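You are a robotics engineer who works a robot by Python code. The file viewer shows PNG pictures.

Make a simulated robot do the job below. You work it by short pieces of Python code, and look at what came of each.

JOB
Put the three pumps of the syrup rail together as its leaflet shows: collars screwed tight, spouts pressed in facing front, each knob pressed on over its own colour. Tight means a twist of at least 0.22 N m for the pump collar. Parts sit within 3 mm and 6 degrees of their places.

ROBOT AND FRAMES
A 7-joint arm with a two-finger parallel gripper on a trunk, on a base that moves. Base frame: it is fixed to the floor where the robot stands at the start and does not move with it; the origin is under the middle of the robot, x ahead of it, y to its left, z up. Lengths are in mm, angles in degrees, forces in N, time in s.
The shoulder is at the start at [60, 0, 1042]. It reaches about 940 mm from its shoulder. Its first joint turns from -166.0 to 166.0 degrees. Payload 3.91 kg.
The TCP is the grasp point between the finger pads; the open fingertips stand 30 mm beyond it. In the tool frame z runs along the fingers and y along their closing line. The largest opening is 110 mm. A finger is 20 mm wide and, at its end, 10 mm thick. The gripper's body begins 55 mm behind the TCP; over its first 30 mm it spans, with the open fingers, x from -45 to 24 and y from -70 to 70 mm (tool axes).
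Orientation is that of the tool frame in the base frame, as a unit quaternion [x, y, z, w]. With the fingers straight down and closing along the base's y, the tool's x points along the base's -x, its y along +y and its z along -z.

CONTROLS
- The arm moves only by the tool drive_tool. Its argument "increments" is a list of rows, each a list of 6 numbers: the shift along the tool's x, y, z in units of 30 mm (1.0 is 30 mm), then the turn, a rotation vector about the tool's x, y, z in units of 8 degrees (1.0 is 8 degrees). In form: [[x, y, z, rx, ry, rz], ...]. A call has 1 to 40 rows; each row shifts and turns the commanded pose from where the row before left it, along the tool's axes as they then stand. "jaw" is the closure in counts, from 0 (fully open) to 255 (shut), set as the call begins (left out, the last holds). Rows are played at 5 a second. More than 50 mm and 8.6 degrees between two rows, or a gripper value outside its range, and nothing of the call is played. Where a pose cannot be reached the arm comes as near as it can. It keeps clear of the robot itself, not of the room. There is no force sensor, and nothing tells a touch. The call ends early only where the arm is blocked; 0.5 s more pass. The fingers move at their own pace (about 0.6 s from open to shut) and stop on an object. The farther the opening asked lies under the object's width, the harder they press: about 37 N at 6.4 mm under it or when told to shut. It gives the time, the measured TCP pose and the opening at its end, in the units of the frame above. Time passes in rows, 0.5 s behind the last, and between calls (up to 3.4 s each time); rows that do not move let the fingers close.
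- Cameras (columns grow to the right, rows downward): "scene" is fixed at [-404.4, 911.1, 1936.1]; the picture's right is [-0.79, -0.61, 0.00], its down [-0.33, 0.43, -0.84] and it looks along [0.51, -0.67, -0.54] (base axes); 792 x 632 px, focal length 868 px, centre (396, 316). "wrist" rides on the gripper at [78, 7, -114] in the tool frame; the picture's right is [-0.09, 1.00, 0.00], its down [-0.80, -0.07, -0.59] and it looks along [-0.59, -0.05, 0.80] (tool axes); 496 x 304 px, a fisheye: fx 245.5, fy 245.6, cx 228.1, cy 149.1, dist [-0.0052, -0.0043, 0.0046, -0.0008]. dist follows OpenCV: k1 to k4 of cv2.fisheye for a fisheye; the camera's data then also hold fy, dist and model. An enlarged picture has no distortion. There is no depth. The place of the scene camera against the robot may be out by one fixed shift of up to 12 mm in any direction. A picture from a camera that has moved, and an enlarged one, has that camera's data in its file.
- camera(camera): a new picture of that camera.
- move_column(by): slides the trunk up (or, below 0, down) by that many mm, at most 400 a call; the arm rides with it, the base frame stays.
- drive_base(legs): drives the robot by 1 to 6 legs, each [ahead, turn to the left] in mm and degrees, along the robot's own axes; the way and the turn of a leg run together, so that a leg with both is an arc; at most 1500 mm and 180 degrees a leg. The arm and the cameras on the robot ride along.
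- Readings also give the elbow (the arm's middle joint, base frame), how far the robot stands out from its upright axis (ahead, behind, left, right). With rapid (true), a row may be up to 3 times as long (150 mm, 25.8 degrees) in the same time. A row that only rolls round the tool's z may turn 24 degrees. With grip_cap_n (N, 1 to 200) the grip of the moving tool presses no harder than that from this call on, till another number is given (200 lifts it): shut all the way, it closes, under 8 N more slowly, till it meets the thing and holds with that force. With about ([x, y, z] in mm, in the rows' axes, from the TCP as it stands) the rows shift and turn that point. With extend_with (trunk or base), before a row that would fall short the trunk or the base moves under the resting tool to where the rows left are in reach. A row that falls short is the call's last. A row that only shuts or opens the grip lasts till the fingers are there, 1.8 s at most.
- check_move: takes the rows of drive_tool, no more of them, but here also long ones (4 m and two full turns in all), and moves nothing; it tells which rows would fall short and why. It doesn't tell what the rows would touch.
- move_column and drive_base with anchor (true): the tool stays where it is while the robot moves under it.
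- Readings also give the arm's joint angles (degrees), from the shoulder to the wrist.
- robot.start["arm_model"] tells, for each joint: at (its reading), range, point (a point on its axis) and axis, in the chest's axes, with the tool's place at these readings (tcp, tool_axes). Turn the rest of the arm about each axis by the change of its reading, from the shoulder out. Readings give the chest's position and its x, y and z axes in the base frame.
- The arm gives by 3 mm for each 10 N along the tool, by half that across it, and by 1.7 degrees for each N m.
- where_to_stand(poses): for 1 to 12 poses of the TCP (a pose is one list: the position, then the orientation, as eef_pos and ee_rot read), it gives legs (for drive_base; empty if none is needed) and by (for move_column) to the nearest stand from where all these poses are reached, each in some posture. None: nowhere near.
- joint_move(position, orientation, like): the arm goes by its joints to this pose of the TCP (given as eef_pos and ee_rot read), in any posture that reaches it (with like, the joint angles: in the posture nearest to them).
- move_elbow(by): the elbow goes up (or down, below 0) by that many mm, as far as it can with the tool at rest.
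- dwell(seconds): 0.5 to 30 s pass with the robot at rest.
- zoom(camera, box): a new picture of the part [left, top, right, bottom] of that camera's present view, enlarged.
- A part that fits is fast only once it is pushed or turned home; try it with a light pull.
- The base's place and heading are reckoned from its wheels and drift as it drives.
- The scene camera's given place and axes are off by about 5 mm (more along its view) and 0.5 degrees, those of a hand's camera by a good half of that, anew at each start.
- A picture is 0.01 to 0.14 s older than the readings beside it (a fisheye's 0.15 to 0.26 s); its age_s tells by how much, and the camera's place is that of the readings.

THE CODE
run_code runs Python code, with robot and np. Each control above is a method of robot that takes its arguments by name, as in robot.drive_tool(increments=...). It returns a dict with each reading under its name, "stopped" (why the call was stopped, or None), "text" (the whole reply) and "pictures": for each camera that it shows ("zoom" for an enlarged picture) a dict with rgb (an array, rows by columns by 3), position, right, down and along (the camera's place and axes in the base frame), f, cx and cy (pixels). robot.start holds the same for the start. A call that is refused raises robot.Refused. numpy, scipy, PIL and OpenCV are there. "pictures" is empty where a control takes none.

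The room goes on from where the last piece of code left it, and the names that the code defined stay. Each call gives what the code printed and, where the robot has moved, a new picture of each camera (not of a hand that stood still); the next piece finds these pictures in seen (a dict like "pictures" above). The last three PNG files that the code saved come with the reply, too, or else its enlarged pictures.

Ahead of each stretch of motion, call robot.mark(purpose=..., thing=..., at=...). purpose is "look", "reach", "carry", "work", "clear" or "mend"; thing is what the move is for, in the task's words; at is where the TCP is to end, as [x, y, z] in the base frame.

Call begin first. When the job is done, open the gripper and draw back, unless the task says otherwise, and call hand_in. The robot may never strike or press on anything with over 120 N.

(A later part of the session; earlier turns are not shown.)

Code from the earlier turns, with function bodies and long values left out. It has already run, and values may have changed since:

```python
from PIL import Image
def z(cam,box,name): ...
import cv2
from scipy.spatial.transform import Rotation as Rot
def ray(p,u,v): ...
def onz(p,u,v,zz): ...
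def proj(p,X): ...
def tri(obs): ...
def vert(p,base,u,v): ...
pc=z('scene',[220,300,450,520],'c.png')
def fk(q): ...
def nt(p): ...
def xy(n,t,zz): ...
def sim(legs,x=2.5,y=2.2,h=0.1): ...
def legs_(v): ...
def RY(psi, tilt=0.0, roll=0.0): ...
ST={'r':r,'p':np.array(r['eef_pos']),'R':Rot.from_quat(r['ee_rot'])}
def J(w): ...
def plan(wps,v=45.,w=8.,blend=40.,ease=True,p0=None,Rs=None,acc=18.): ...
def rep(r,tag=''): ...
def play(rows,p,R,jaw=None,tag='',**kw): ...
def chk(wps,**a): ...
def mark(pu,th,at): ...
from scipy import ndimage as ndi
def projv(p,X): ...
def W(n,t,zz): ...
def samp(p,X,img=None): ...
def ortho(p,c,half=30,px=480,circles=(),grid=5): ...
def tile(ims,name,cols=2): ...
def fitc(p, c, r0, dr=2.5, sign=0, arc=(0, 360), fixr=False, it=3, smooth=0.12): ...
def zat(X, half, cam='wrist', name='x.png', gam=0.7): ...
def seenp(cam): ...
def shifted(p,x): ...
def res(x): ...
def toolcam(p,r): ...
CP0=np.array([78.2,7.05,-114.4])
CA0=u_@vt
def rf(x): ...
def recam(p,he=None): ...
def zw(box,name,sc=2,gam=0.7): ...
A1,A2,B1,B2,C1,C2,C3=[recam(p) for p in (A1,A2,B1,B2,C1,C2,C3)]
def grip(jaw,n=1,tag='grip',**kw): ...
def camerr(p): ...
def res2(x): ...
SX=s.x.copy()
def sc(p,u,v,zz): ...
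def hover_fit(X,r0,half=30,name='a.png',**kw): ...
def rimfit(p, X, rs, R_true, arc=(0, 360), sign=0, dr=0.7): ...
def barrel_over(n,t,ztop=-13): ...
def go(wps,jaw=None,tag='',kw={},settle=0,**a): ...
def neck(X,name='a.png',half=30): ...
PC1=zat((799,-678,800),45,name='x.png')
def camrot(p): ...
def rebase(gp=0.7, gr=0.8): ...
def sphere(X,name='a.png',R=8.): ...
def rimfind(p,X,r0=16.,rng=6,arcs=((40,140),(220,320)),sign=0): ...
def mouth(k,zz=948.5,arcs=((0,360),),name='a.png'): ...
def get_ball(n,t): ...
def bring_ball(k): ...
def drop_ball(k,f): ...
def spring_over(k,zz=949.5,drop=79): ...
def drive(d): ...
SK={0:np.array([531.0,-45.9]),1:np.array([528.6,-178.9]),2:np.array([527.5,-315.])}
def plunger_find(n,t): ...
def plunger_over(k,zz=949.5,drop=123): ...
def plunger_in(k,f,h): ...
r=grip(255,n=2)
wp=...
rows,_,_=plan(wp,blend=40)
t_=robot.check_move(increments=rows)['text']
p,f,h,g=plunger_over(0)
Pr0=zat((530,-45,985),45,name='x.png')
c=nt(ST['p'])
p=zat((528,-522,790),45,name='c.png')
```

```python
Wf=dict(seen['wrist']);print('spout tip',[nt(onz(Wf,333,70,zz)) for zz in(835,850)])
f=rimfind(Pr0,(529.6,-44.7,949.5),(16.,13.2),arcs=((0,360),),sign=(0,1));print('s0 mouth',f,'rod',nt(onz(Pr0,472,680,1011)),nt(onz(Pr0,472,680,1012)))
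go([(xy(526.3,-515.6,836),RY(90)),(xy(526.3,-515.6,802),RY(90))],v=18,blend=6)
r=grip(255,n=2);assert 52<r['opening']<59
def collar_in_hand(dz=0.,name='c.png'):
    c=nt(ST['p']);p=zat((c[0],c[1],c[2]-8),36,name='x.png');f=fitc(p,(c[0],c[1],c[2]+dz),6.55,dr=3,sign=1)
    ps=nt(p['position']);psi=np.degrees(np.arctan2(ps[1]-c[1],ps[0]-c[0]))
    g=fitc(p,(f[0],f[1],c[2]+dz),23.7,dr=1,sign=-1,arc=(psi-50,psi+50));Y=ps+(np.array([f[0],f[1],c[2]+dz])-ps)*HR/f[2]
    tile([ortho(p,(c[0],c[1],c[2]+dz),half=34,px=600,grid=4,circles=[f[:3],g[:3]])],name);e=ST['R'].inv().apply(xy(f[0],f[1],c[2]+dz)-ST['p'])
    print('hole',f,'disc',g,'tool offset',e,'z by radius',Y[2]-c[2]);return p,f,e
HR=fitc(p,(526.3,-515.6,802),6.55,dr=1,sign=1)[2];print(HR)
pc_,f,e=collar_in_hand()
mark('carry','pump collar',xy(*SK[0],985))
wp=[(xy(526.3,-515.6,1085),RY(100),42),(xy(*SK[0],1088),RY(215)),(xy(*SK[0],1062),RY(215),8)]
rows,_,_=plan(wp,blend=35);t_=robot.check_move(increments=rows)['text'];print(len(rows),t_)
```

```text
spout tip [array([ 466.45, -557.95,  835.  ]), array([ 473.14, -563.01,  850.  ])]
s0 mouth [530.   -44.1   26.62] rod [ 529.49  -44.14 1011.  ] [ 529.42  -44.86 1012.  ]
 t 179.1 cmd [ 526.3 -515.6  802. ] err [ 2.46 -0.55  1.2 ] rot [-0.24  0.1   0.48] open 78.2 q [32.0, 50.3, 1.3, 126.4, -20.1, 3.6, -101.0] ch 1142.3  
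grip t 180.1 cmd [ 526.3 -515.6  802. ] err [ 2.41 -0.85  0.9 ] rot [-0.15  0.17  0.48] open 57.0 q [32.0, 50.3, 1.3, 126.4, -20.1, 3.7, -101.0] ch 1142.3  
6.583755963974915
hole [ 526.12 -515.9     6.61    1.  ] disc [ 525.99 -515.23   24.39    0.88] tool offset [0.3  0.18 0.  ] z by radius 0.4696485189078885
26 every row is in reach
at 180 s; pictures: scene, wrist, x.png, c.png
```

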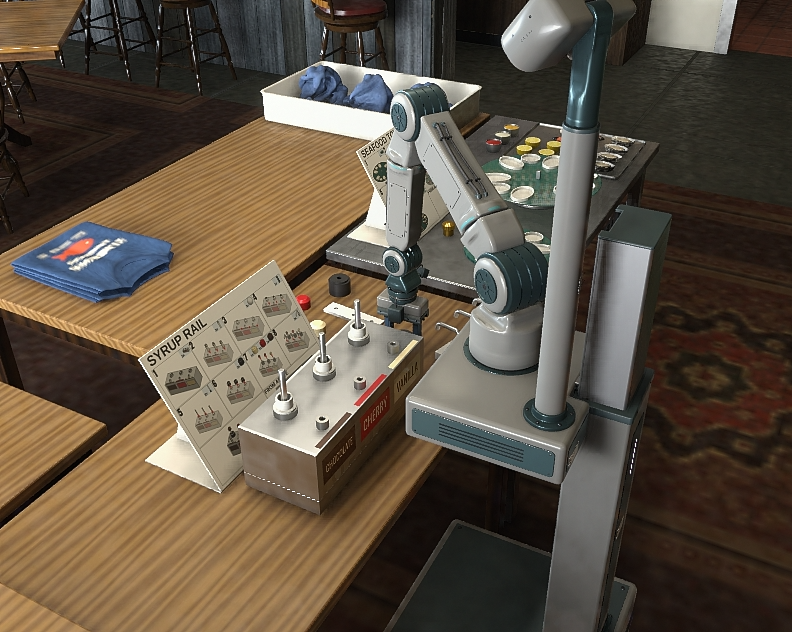

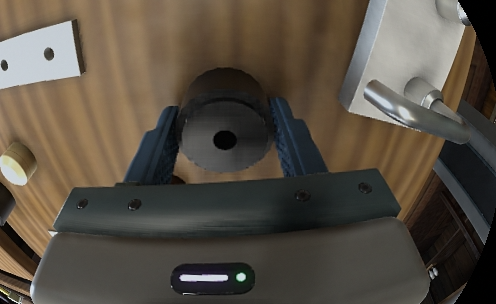

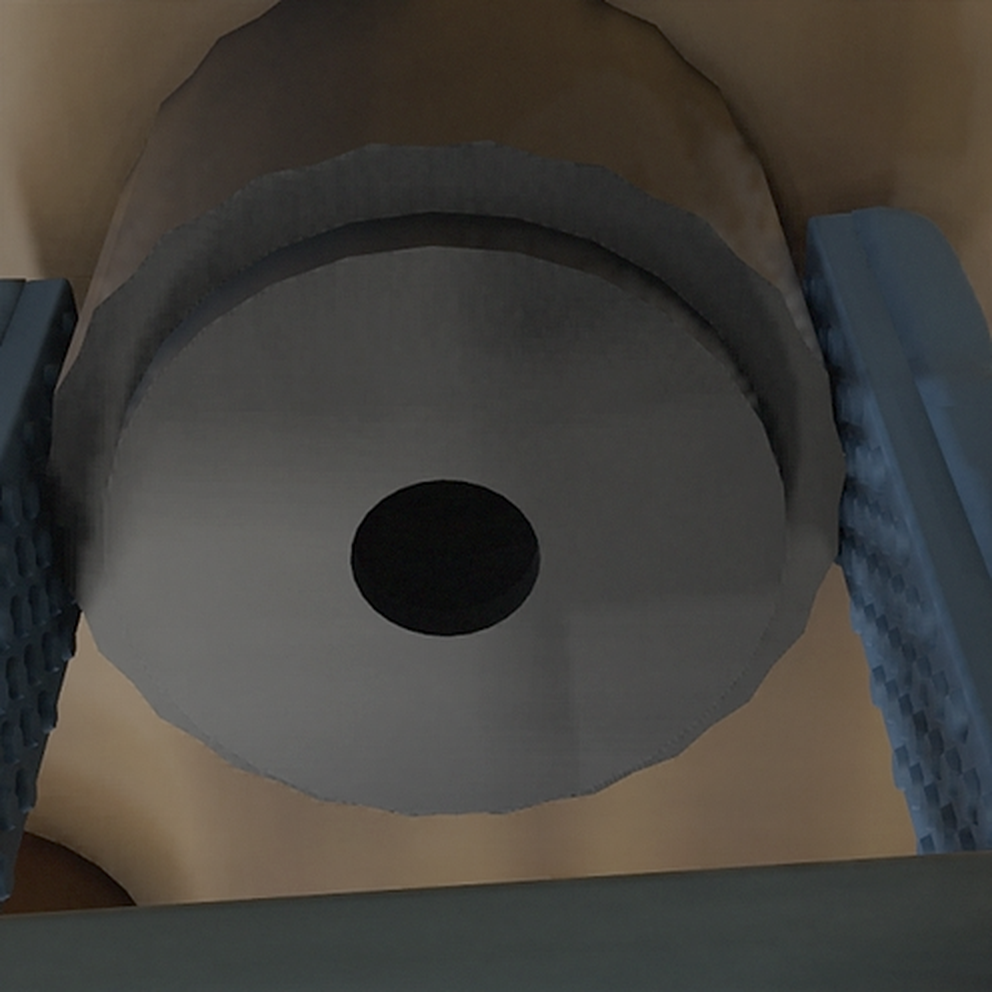

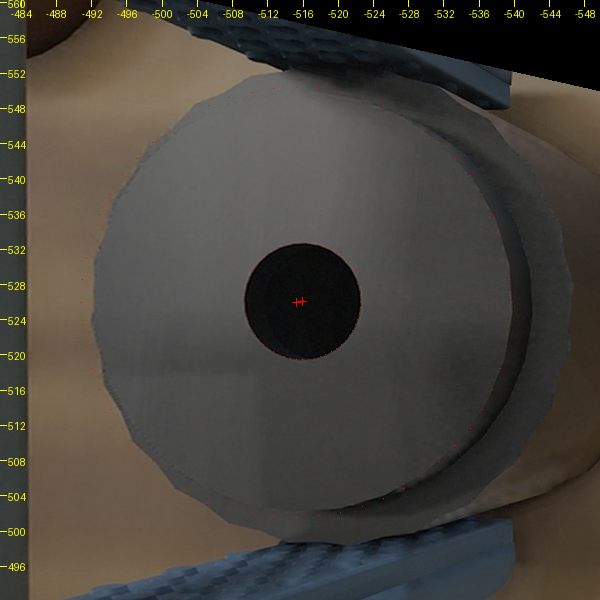

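```python
r=go(wp,blend=35,settle=3);print(r.get("joints allow a turn about the tool's z of"))
def cam_az(p,c): ps=nt(p['position']);return np.degrees(np.arctan2(ps[1]-c[1],ps[0]-c[0]))
def barrel_side(k,dz=0.,name='a.png'):
    # near side of the barrel seen past a held part: neck rim (949.5), neck foot (929.5), flange rim (929.5)
    c=nt(ST['p']);p=zat((SK[k][0],SK[k][1],938),36,name='x.png');az=cam_az(p,c);o=[];ims=[]
    for zz,rr in((949.5,16.),(929.5,16.),(929.5,21.5),(924.5,23.)):
        f=rimfind(p,(SK[k][0],SK[k][1],zz+dz),(rr,),rng=4,arcs=((az-65,az+65),));f2=fitc(p,(f[0],f[1],zz+dz),rr,dr=.6,arc=(az-65,az+65),fixr=True);o.append(f2);print(zz,rr,f,f2)
        if zz!=929.5 or rr>20: ims.append(ortho(p,(SK[k][0],SK[k][1],zz+dz),half=28,px=500,grid=4,circles=[f2[:3]]))
    tile(ims,name,cols=3);print('tcp',c);return p,o
p,o=barrel_side(0);S=zat((535,-50,1000),90,cam='scene',name='b.png')
```

```text
t 186.0 cmd [ 529.6  -44.7 1062. ] err [ 1.02  1.33 -0.3 ] rot [-0.25  0.06  0.17] open 57.0 q [1.0, 27.0, 51.3, 116.6, -27.9, 49.6, -148.6] ch 1142.0  
[360.0, -50.0]
949.5 16.0 [531.   -43.7   16.05] [530.83 -43.59  16.     0.98]
929.5 16.0 [530.6 -43.5  20. ] [530.87 -43.66  16.     0.94]
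929.5 21.5 [532.8  -43.5   18.12] [533.1  -43.37  21.5    0.6 ]
924.5 23.0 [530.6  -43.9   17.38] [530.63 -43.99  23.     0.98]
tcp [ 529.6  -44.7 1062. ]
at 186 s; pictures: scene, wrist, x.png, a.png, b.png
```

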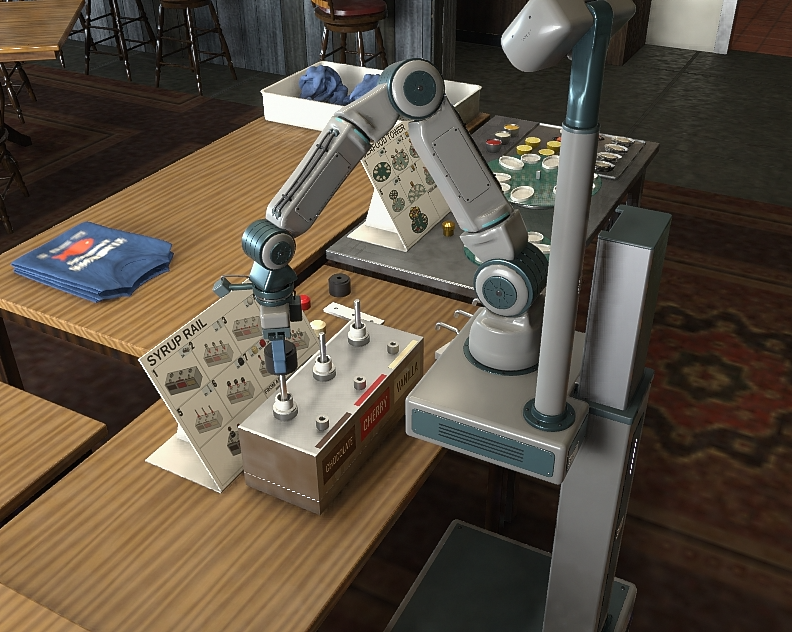

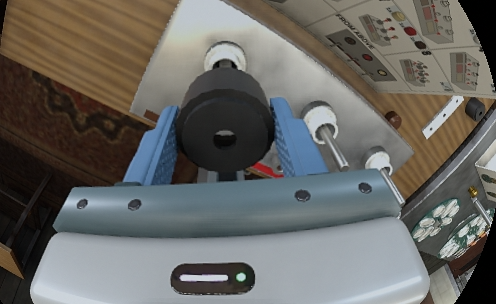

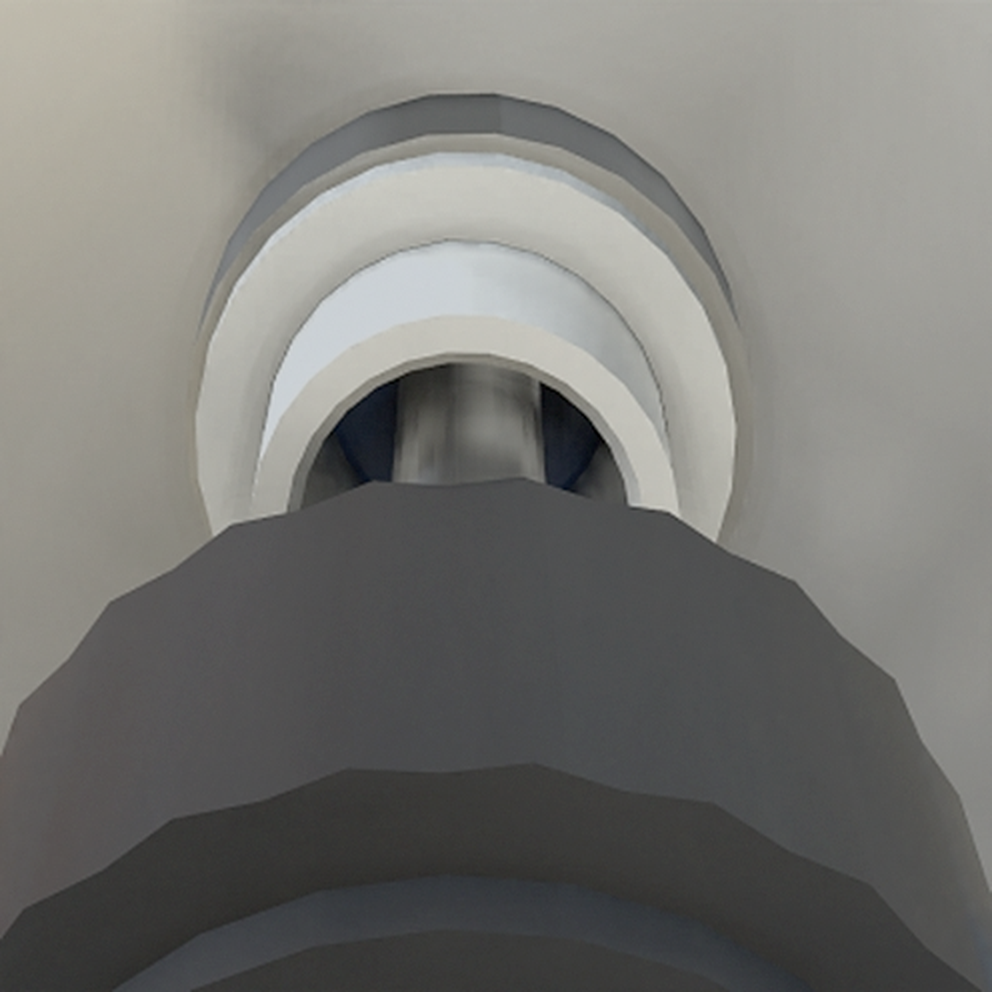

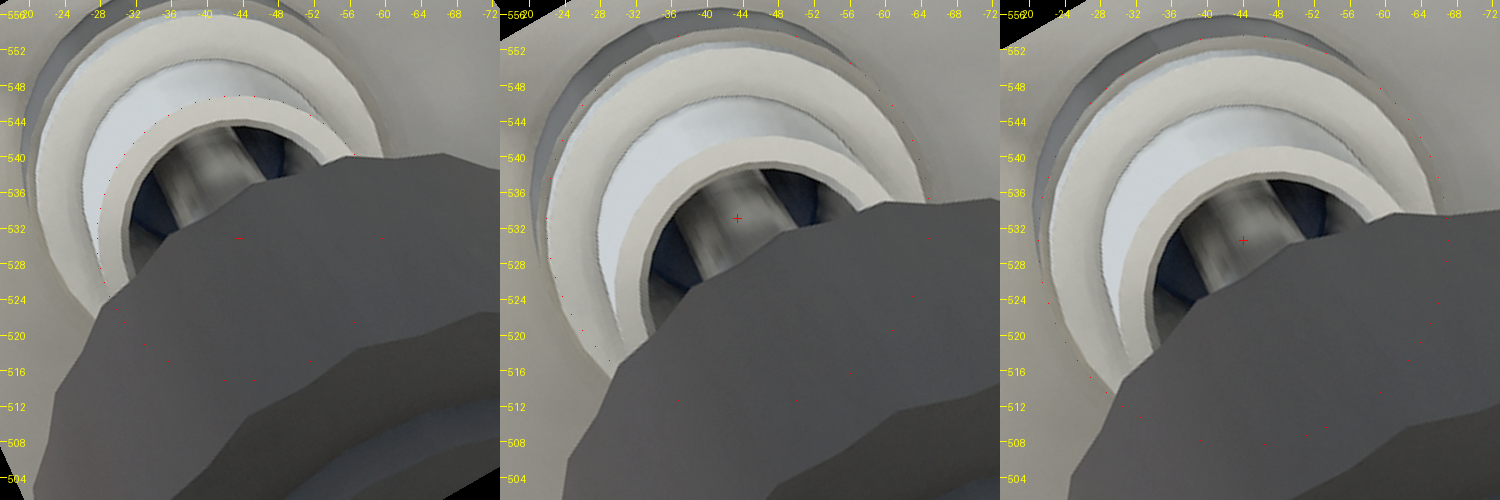

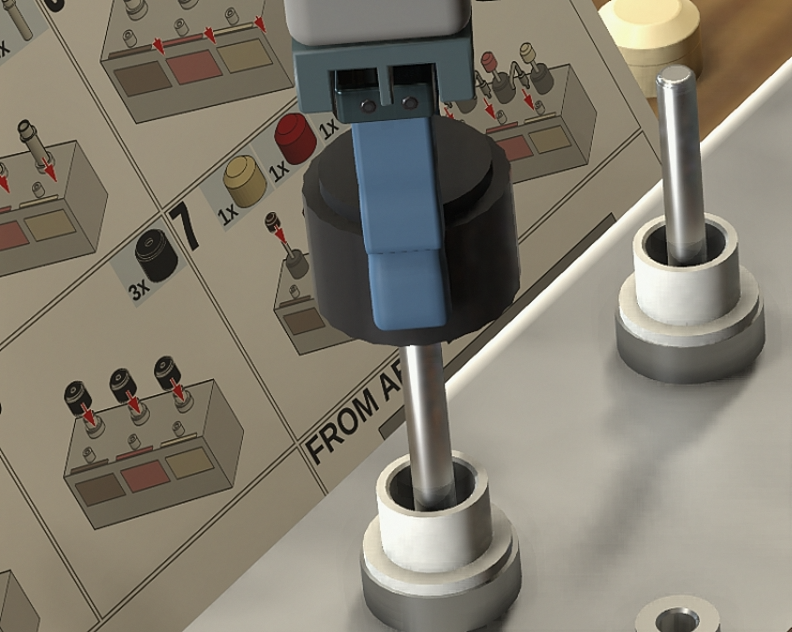

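```python
r=go([(xy(530.3,-43.75,1052),RY(215),8),(xy(530.3,-43.75,1036),RY(215),10),(xy(530.3,-43.75,1003),RY(215),6)],blend=1,settle=1)
c=nt(ST['p']);p=zat((c[0],c[1],c[2]-15),45,name='a.png');S=zat((535,-50,975),60,cam='scene',name='b.png')
```

```text
t 188.2 cmd [ 530.3   -43.75 1003.  ] err [ 1.44 -1.43  0.  ] rot [-0.25  0.06  0.17] open 57.0 q [-3.9, 33.0, 45.3, 118.8, -35.2, 42.6, -142.9] ch 1142.0
at 188 s; pictures: scene, wrist, a.png, b.png
```

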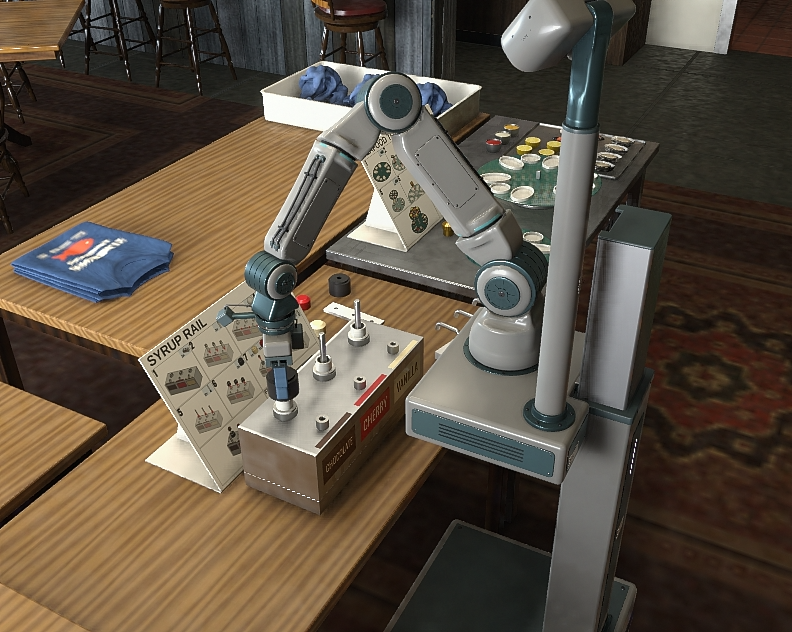

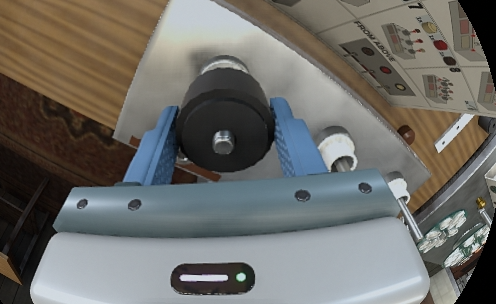

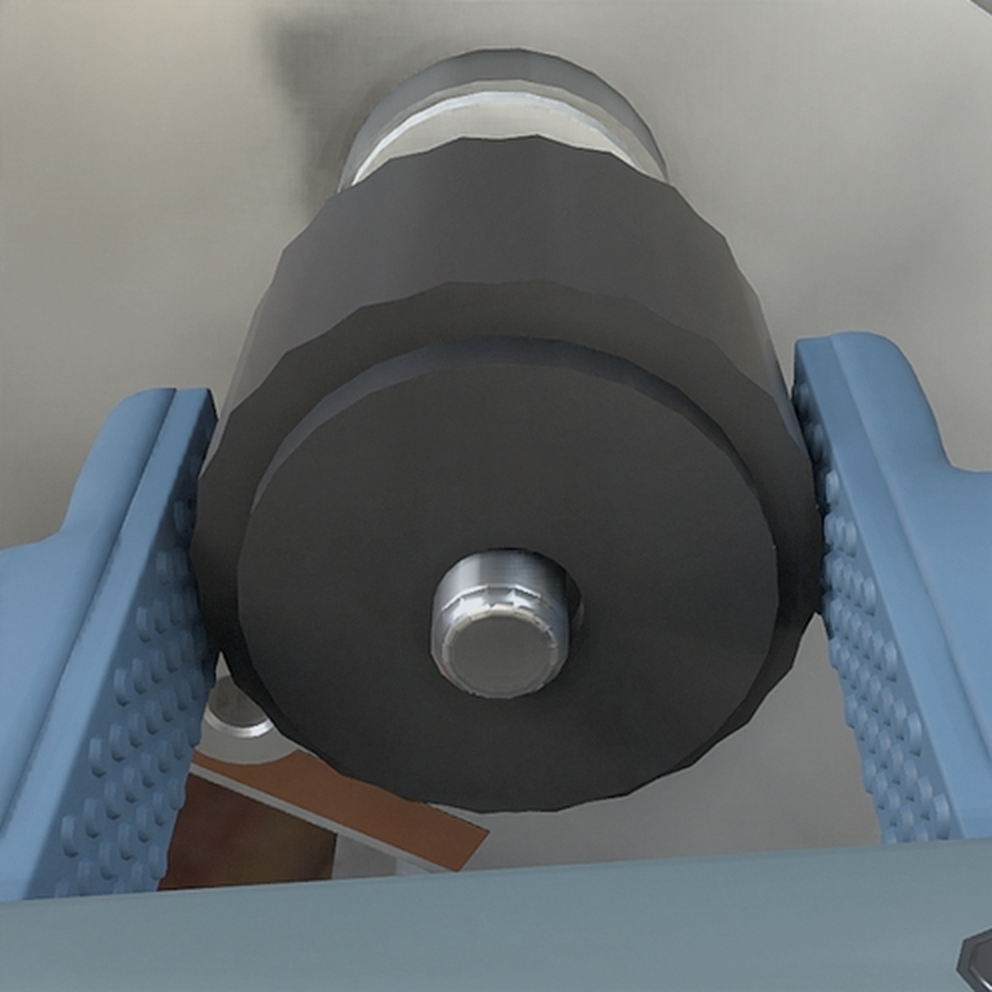

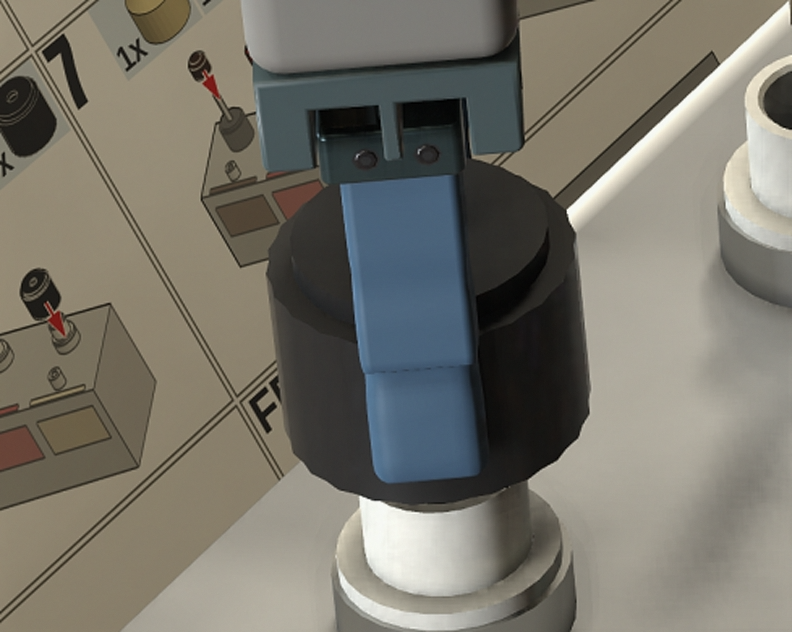

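```python
az=cam_az(p,c);print(fitc(p,(530.6,-43.9,924.5),23,dr=1,arc=(az-45,az+45),fixr=True),fitc(p,(530.6,-43.9,910.5),23,dr=1,arc=(az-45,az+45),fixr=True),nt(onz(p,500,650,1011)))
def hand_z(S,ref,box):
    # vertical shift (mm, + = up) of a patch between two scene zooms of the same box
    a=ref['rgb'][box[1]:box[3],box[0]:box[2]].astype(np.float32).mean(2);b=S['rgb'].astype(np.float32).mean(2)
    m=cv2.matchTemplate(b,a,cv2.TM_CCOEFF_NORMED);j,i=np.unravel_index(m.argmax(),m.shape);return (i-box[0]),(j-box[1]),m.max()
Sref=S
yv=ST['R'].apply([0,1,0]);P0=ST['p']-0.8*yv;n0,t0=nt(P0)[:2];print(n0,t0)
for zz in(994,987,982):
    r=go([(xy(n0,t0,zz),RY(215),4)],settle=1)
    S=zat((535,-50,975),60,cam='scene',name='b.png');m=hand_z(S,Sref,(300,60,480,180))
    uv0=proj(shifted(S,SX),xy(530-43,-44+55,1003+60));uv1=proj(shifted(S,SX),xy(530-43,-44+55,zz+60));lag=(uv1[1]-uv0[1]-m[1])/((uv1[1]-uv0[1])/(1003-zz));print(m,uv1-uv0,'lag',lag)
    if lag>1.5: break
c=nt(ST['p']);p=zat((c[0],c[1],c[2]-5),45,name='a.png')
```

```text
[530.38 -44.45  23.     0.58] [530.51 -43.07  23.     1.  ] [ 531.69  -42.4  1011.  ]
529.8411388509193 -43.094678364568814
 t 189.4 cmd [529.84 -43.09 994.  ] err [ 2.09 -0.9  -0.9 ] rot [-0.25  0.06  0.17] open 57.0 q [-4.9, 33.9, 44.3, 119.1, -36.4, 41.5, -141.7] ch 1142.0  
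(np.int64(6), np.int64(47), np.float32(0.97964495)) [ 3.95 41.18] lag -1.271069003741897
 t 190.2 cmd [529.84 -43.09 987.  ] err [ 1.96 -0.48 -0.6 ] rot [-0.25  0.06  0.17] open 57.0 q [-5.5, 34.7, 43.6, 119.2, -37.2, 40.8, -141.1] ch 1142.0  
(np.int64(5), np.int64(78), np.float32(0.9536194)) [ 7.01 73.03] lag -1.0888627120989491
 t 190.9 cmd [529.84 -43.09 982.  ] err [ 0.14 -0.47 -0.4 ] rot [-0.25  0.06  0.17] open 57.0 q [-5.9, 35.1, 43.1, 119.3, -37.8, 40.3, -140.6] ch 1142.0  
(np.int64(8), np.int64(98), np.float32(0.95093375)) [ 9.19 95.68] lag -0.509444411975568
at 191 s; pictures: scene, wrist, b.png, a.png
```

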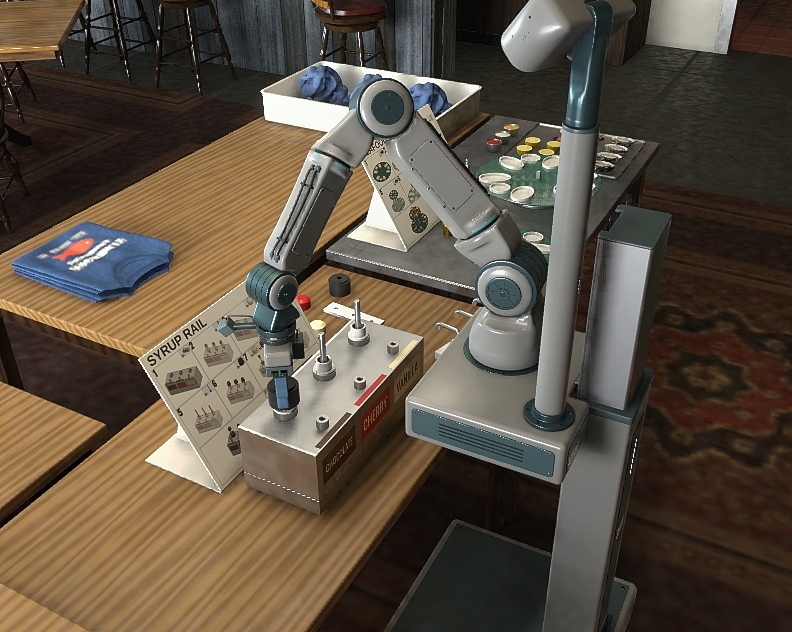

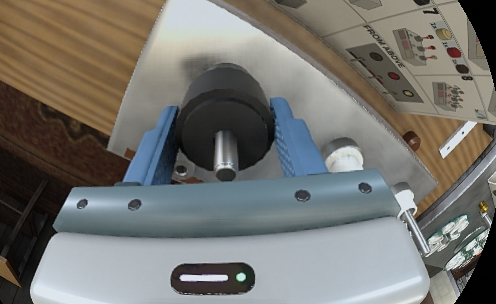

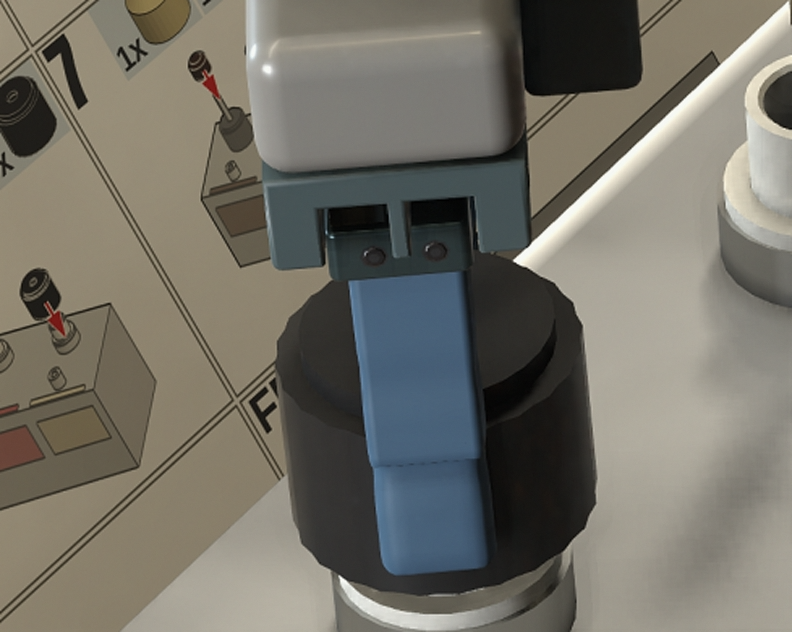

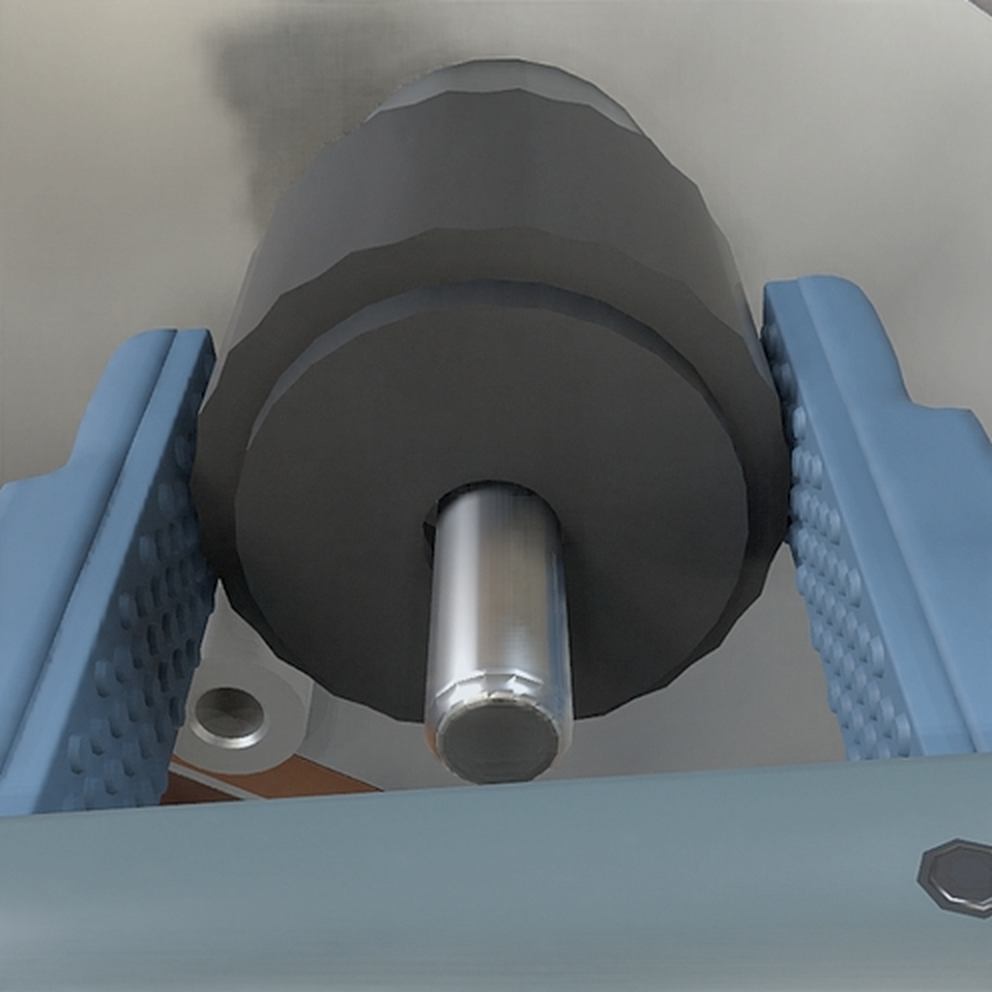

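```python
P0=P0+0.35*yv;n0,t0=nt(P0)[:2]
for zz in(979,976,973):
    r=go([(xy(n0,t0,zz),RY(215),4)],settle=1)
    S=zat((535,-50,975),60,cam='scene',name='b.png');m=hand_z(S,Sref,(300,60,480,180))
    uv0=proj(shifted(S,SX),xy(530-43,-44+55,1003+60));uv1=proj(shifted(S,SX),xy(530-43,-44+55,zz+60));lag=(uv1[1]-uv0[1]-m[1])/((uv1[1]-uv0[1])/(1003-zz));print(m,uv1-uv0,'lag',lag)
    if lag>1.0: break
c=nt(ST['p']);p=zat((c[0],c[1],c[2]-5),45,name='a.png')
```

```text
t 191.4 cmd [530.04 -43.38 979.  ] err [ 0.82 -0.34  0.  ] rot [-0.27  0.17  0.17] open 57.0 q [-6.3, 35.5, 42.7, 119.4, -38.2, 39.9, -140.2] ch 1142.0  
(np.int64(10), np.int64(115), np.float32(0.9436701)) [ 10.49 109.23] lag -1.2680084434145162
 t 192.0 cmd [530.04 -43.38 976.  ] err [ 2.06 -0.85 -1.4 ] rot [-0.27  0.17  0.17] open 57.0 q [-6.4, 35.8, 42.3, 119.5, -38.6, 39.4, -140.0] ch 1142.0  
(np.int64(12), np.int64(127), np.float32(0.93632543)) [ 11.79 122.75] lag -0.9348563031562239
 t 192.7 cmd [530.04 -43.38 973.  ] err [ 0.69 -0.52 -1.6 ] rot [-0.25  0.06  0.17] open 57.0 q [-6.7, 36.0, 42.0, 119.7, -39.0, 39.0, -139.6] ch 1142.0  
(np.int64(16), np.int64(140), np.float32(0.92969453)) [ 13.08 136.24] lag -0.8276058088134279
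at 193 s; pictures: scene, wrist, b.png, a.png
```

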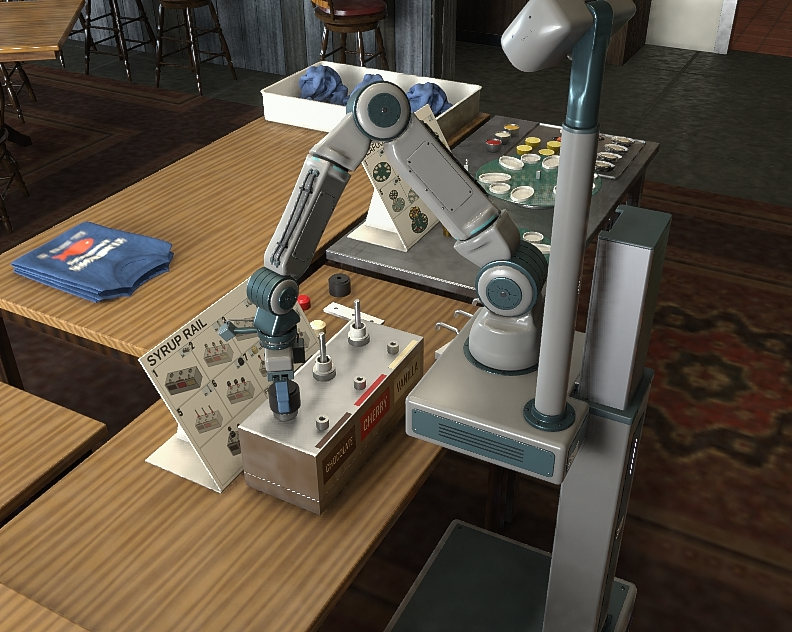

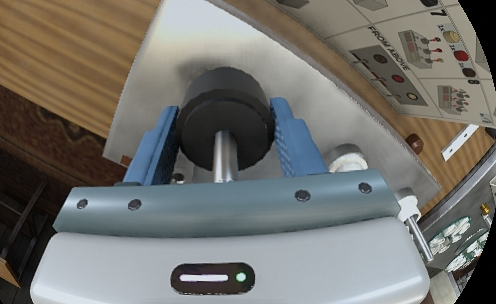

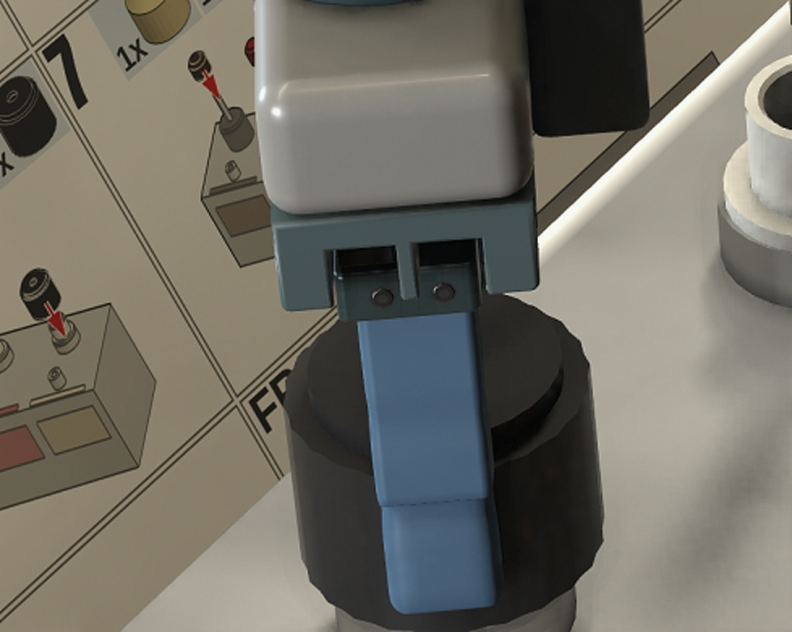

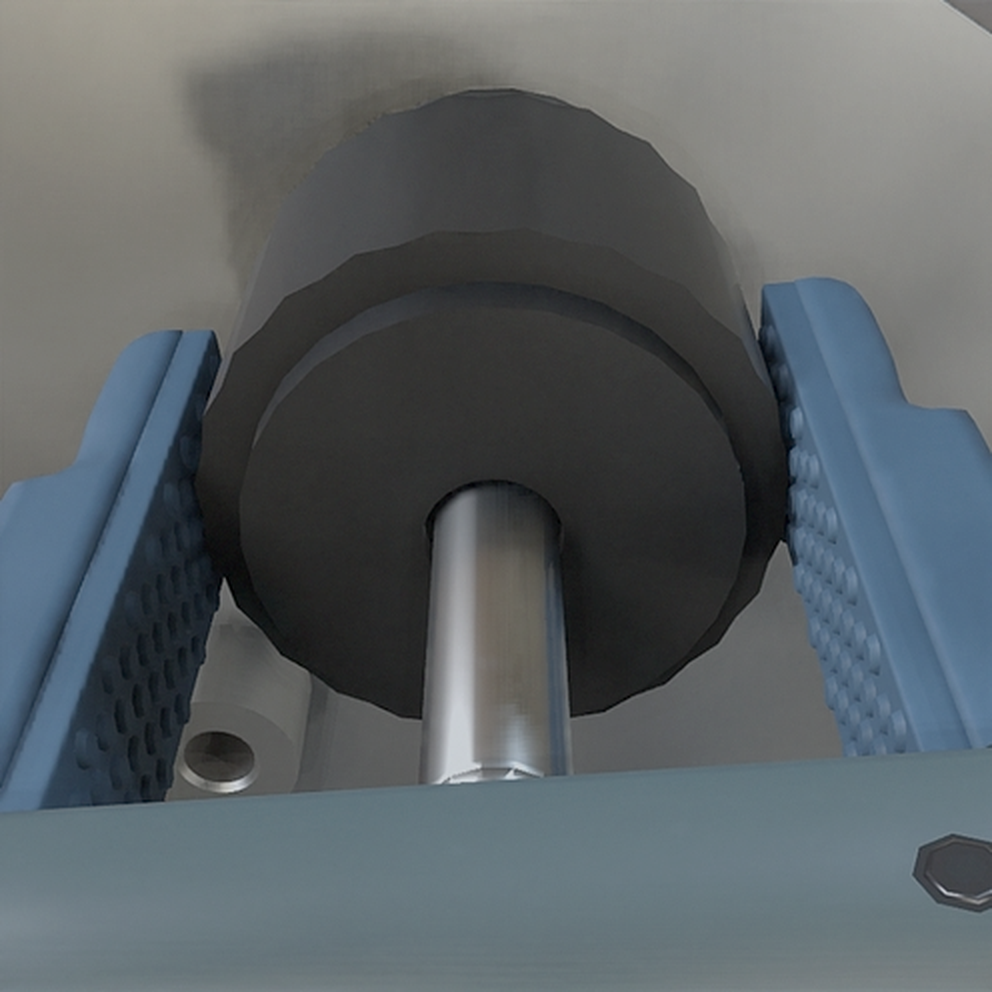

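```python
for zz in(967,964,961):
    r=go([(xy(n0,t0,zz),RY(215),4)],settle=1)
    S=zat((535,-50,975),60,cam='scene',name='b.png');m=hand_z(S,Sref,(300,60,480,180))
    uv0=proj(shifted(S,SX),xy(530-43,-44+55,1003+60));uv1=proj(shifted(S,SX),xy(530-43,-44+55,zz+60));lag=(uv1[1]-uv0[1]-m[1])/((uv1[1]-uv0[1])/(1003-zz));print(m,uv1-uv0,'lag',lag)
    if lag>0.8: break
c=nt(ST['p']);p=zat((c[0],c[1],c[2]-5),45,name='a.png');S3=zat((535,-50,945),50,cam='scene',name='c.png')
```

```text
t 193.6 cmd [530.04 -43.38 967.  ] err [ 1.28 -0.62  0.1 ] rot [-0.25  0.06  0.17] open 57.0 q [-7.1, 36.6, 41.3, 119.7, -39.7, 38.4, -139.2] ch 1142.0  
(np.int64(19), np.int64(162), np.float32(0.88552874)) [ 15.66 163.14] lag 0.25104590436351326
 t 194.1 cmd [530.04 -43.38 964.  ] err [ 1.46 -1.36  0.1 ] rot [-0.14  0.09  0.17] open 57.3 q [-7.4, 36.9, 41.0, 119.8, -40.1, 37.9, -138.8] ch 1142.1  
(np.int64(18), np.int64(175), np.float32(0.8686535)) [ 16.95 176.54] lag 0.34070764220853
 t 194.6 cmd [530.04 -43.38 961.  ] err [ 1.46 -1.36  3.1 ] rot [-0.14  0.09  0.17] open 57.0 q [-7.5, 37.0, 41.0, 119.6, -40.2, 38.0, -138.8] ch 1142.2  
(np.int64(18), np.int64(175), np.float32(0.86438143)) [ 18.23 189.92] lag 3.299112609950318
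at 195 s; pictures: scene, wrist, b.png, a.png, c.png
```

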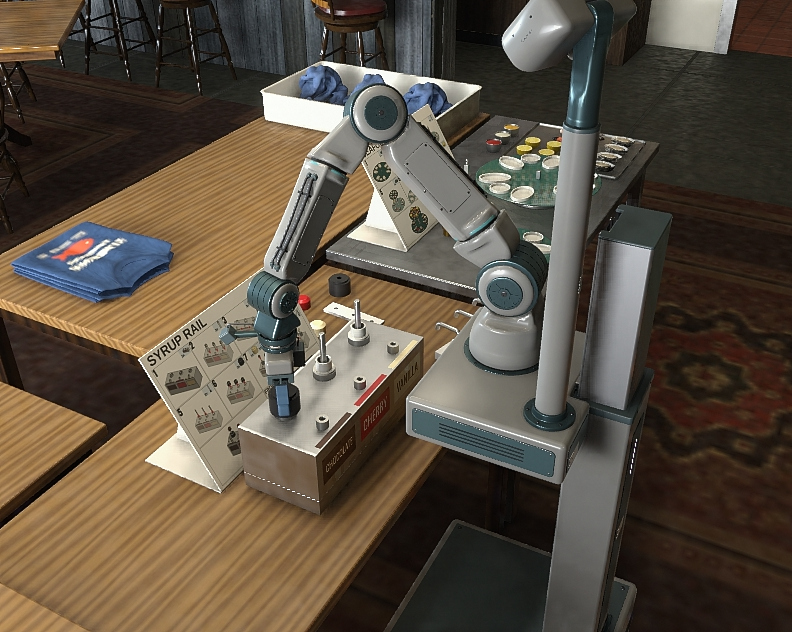

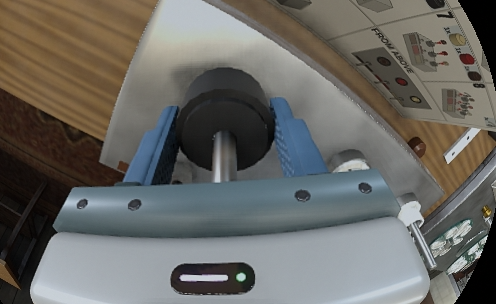

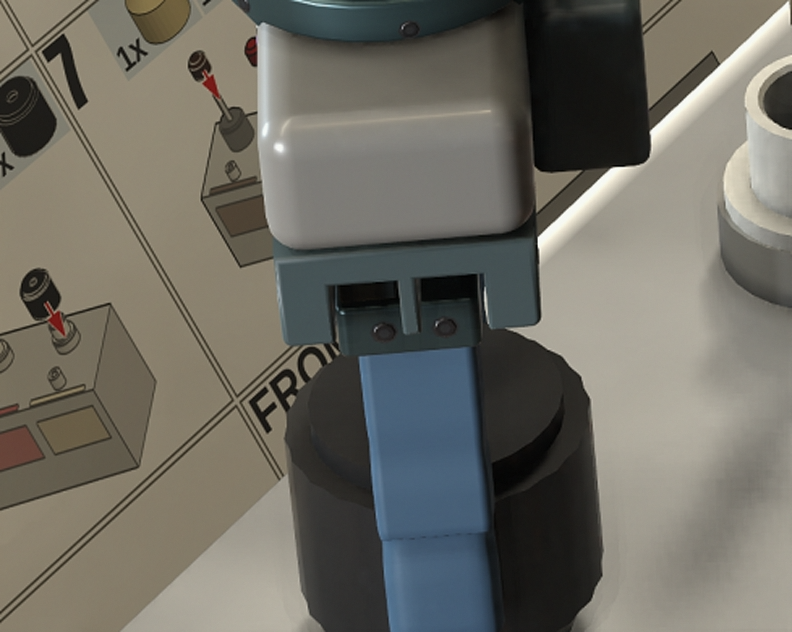

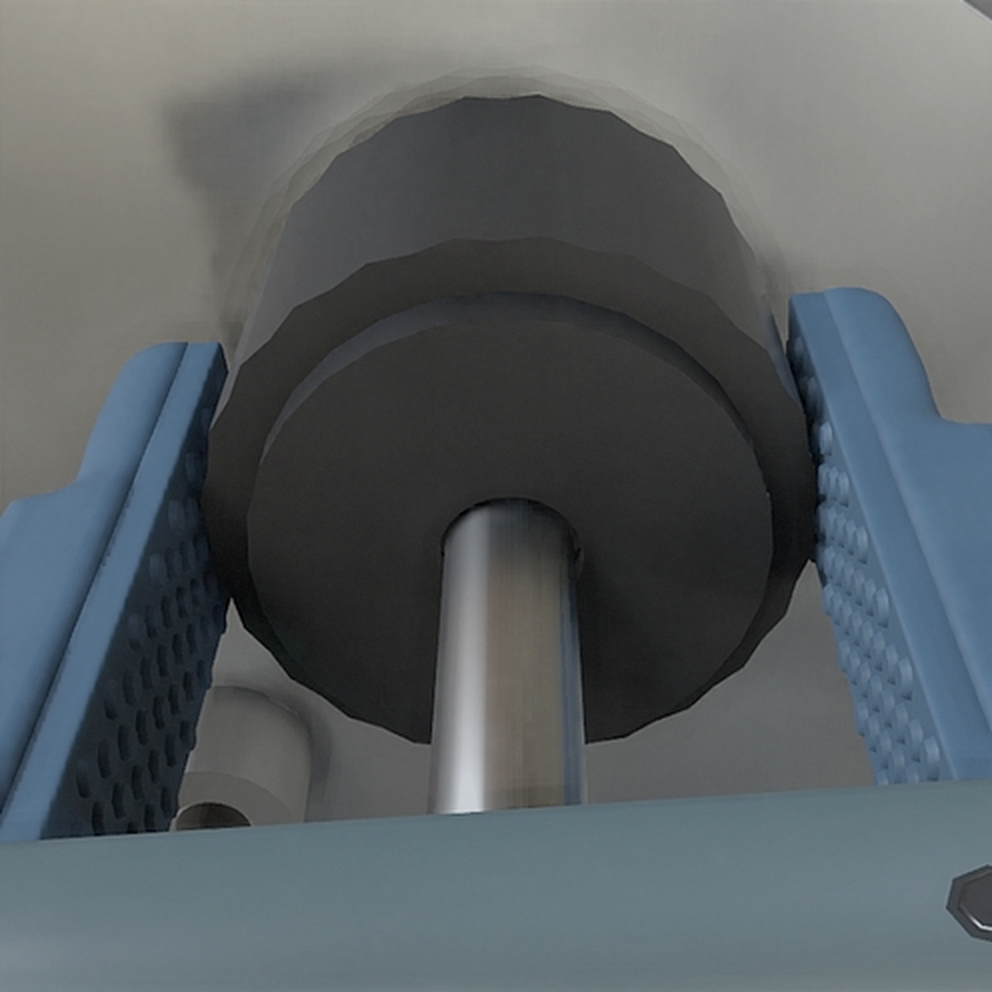

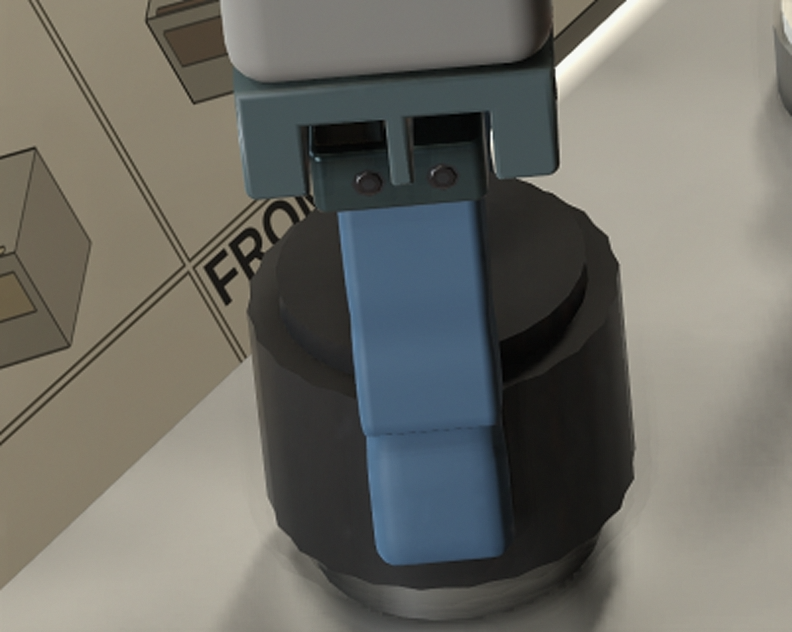

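```python
try: print(robot.check_move(increments=[[0,0,0.01,0,0,2.5]])['text'])
except Exception as ex: print(ex)
PSI=[215.]
def turn(deg,dz=0.,step=22.,settle=1,jaw=None,**kw):
    # deg>0: clockwise from above; dz>0: down
    k=int(np.ceil(abs(deg)/step));w=np.ones(k)
    if k>=4: k+=1;w=np.ones(k);w[0]=w[-1]=.5
    w=w/w.sum();rows=[[0,0,float(dz*x/30),0,0,float(deg*x/8)] for x in w]+[[0.]*6]*settle
    PSI[0]-=deg;return play(rows,ST['p']-[0,0,dz],ST['R']*Rot.from_euler('z',deg,degrees=True),jaw,'turn',**kw)
def lagz():
    r=ST['r'];w=seenp('wrist');M=np.array([w[k] for k in('right','down','along')]).T@CA0;u,_,vt=np.linalg.svd(M);Rc=Rot.from_matrix(u@vt)
    return (np.degrees((Rot.from_quat(r['ee_rot'])*ST['R'].inv()).as_rotvec())[2],np.degrees((Rc*ST['R'].inv()).as_rotvec())[2],r['eef_pos'][2]-ST['p'][2],(w['position']-Rc.apply(CP0))[2]-ST['p'][2])
def ribs(p,c,zz,rr=(27.4,29.3),arc=None):
    # phase (deg, 0..15) of the collar's 24 ribs on the skirt's top edge, in table axes
    az=cam_az(p,c);a=np.arange(az-52.5,az+52.5,.25);rs=np.arange(rr[0]-1,rr[1]+1,.04);g=p['rgb'].astype(float).mean(2)
    v=samp(p,W(c[0]+np.cos(np.radians(a))[:,None]*rs,c[1]+np.sin(np.radians(a))[:,None]*rs,zz),g)
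    d=np.abs(ndi.gaussian_filter(v,(2,3),order=(0,1)));e=rs[d.argmax(1)];e=e-ndi.gaussian_filter1d(e,40,mode='nearest');e=np.clip(e,-.5,.5)
    F=(e*np.exp(1j*np.radians(a*24))).mean();return (np.degrees(np.angle(F))/24)%15,abs(F)
def collar_state(k,dzh=0.,name='a.png'):
    c=nt(ST['p']);zt=(ST['r']['eef_pos'][2])+dzh;p=zat((c[0],c[1],c[2]+dzh-12),42,name='x.png',gam=.55);az=cam_az(p,c)
    f=rimfind(p,(c[0],c[1],c[2]+dzh),(23.7,),rng=5,arcs=((az-70,az+70),),sign=(0,));f=fitc(p,(f[0],f[1],c[2]+dzh),23.7,dr=.5,arc=(az-70,az+70),fixr=True)
    e=ST['R'].inv().apply(xy(f[0],f[1],c[2]+dzh)-ST['p']);ph=ribs(p,f,c[2]+dzh-5.2)
    Image.fromarray(p['rgb']).resize((700,700)).save(name);print('psi',PSI[0],'disc in tool',e[:2],'ribs world %.2f (%.2f) in hand %.2f'%(ph[0],ph[1],(ph[0]-PSI[0])%15),'lag',np.array(lagz()));return p
def collar_z(k,name='b.png'):
    # height of the collar's lower edge from the scene camera
    S=shifted(zat((SKS[k][0],SKS[k][1],935),45,cam='scene',name=name),SX);g=S['rgb'].astype(float).mean(2);az=cam_az(S,SKS[k]);a=np.radians(np.r_[np.arange(az-75,az+75,1.)]);zs=np.arange(908,935,.05)
    v=samp(S,W(SKS[k][0]+28.3*np.cos(a)[:,None]+0*zs,SKS[k][1]+28.3*np.sin(a)[:,None]+0*zs,zs+0*a[:,None]),g)
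    d=-ndi.gaussian_filter1d(v,4,axis=1,order=1);zz=zs[d.argmax(1)];print('collar bottom z',np.percentile(zz,[25,50,75]));return np.median(zz)
SKS={0:sc(pc,253,309,924)[:2],1:sc(pc,364,198,924)[:2],2:sc(pc,464,101,924)[:2]};print(SKS)
p=collar_state(0);collar_z(0)
mark('work','pump collar',xy(n0,t0,957))
r=turn(90,0.,step=15,jaw=255,grip_cap_n=15,settle=2)
p=collar_state(0,name='c.png');collar_z(0)
```

```text
every row is in reach
{0: array([528.67, -44.1 ]), 1: array([ 529.29, -180.96]), 2: array([ 527.95, -316.47])}
psi 215.0 disc in tool [0.35 0.18] ribs world 8.89 (0.12) in hand 3.89 lag [0.17 0.22 3.1  3.95]
collar bottom z [921.45 921.85 922.04]
turn t 196.5 cmd [530.04 -43.38 961.  ] err [ 0.94 -0.86  2.2 ] rot [-0.06 -0.1   0.47] open 57.6 q [-24.1, 31.5, 19.8, 119.7, -19.6, 32.0, -66.9] ch 1142.0  
psi 125.0 disc in tool [0.44 0.09] ribs world 8.68 (0.10) in hand 3.68 lag [0.47 0.41 2.2  2.75]
collar bottom z [920.51 921.1  921.25]
at 197 s; pictures: scene, wrist, x.png, c.png, b.png
```

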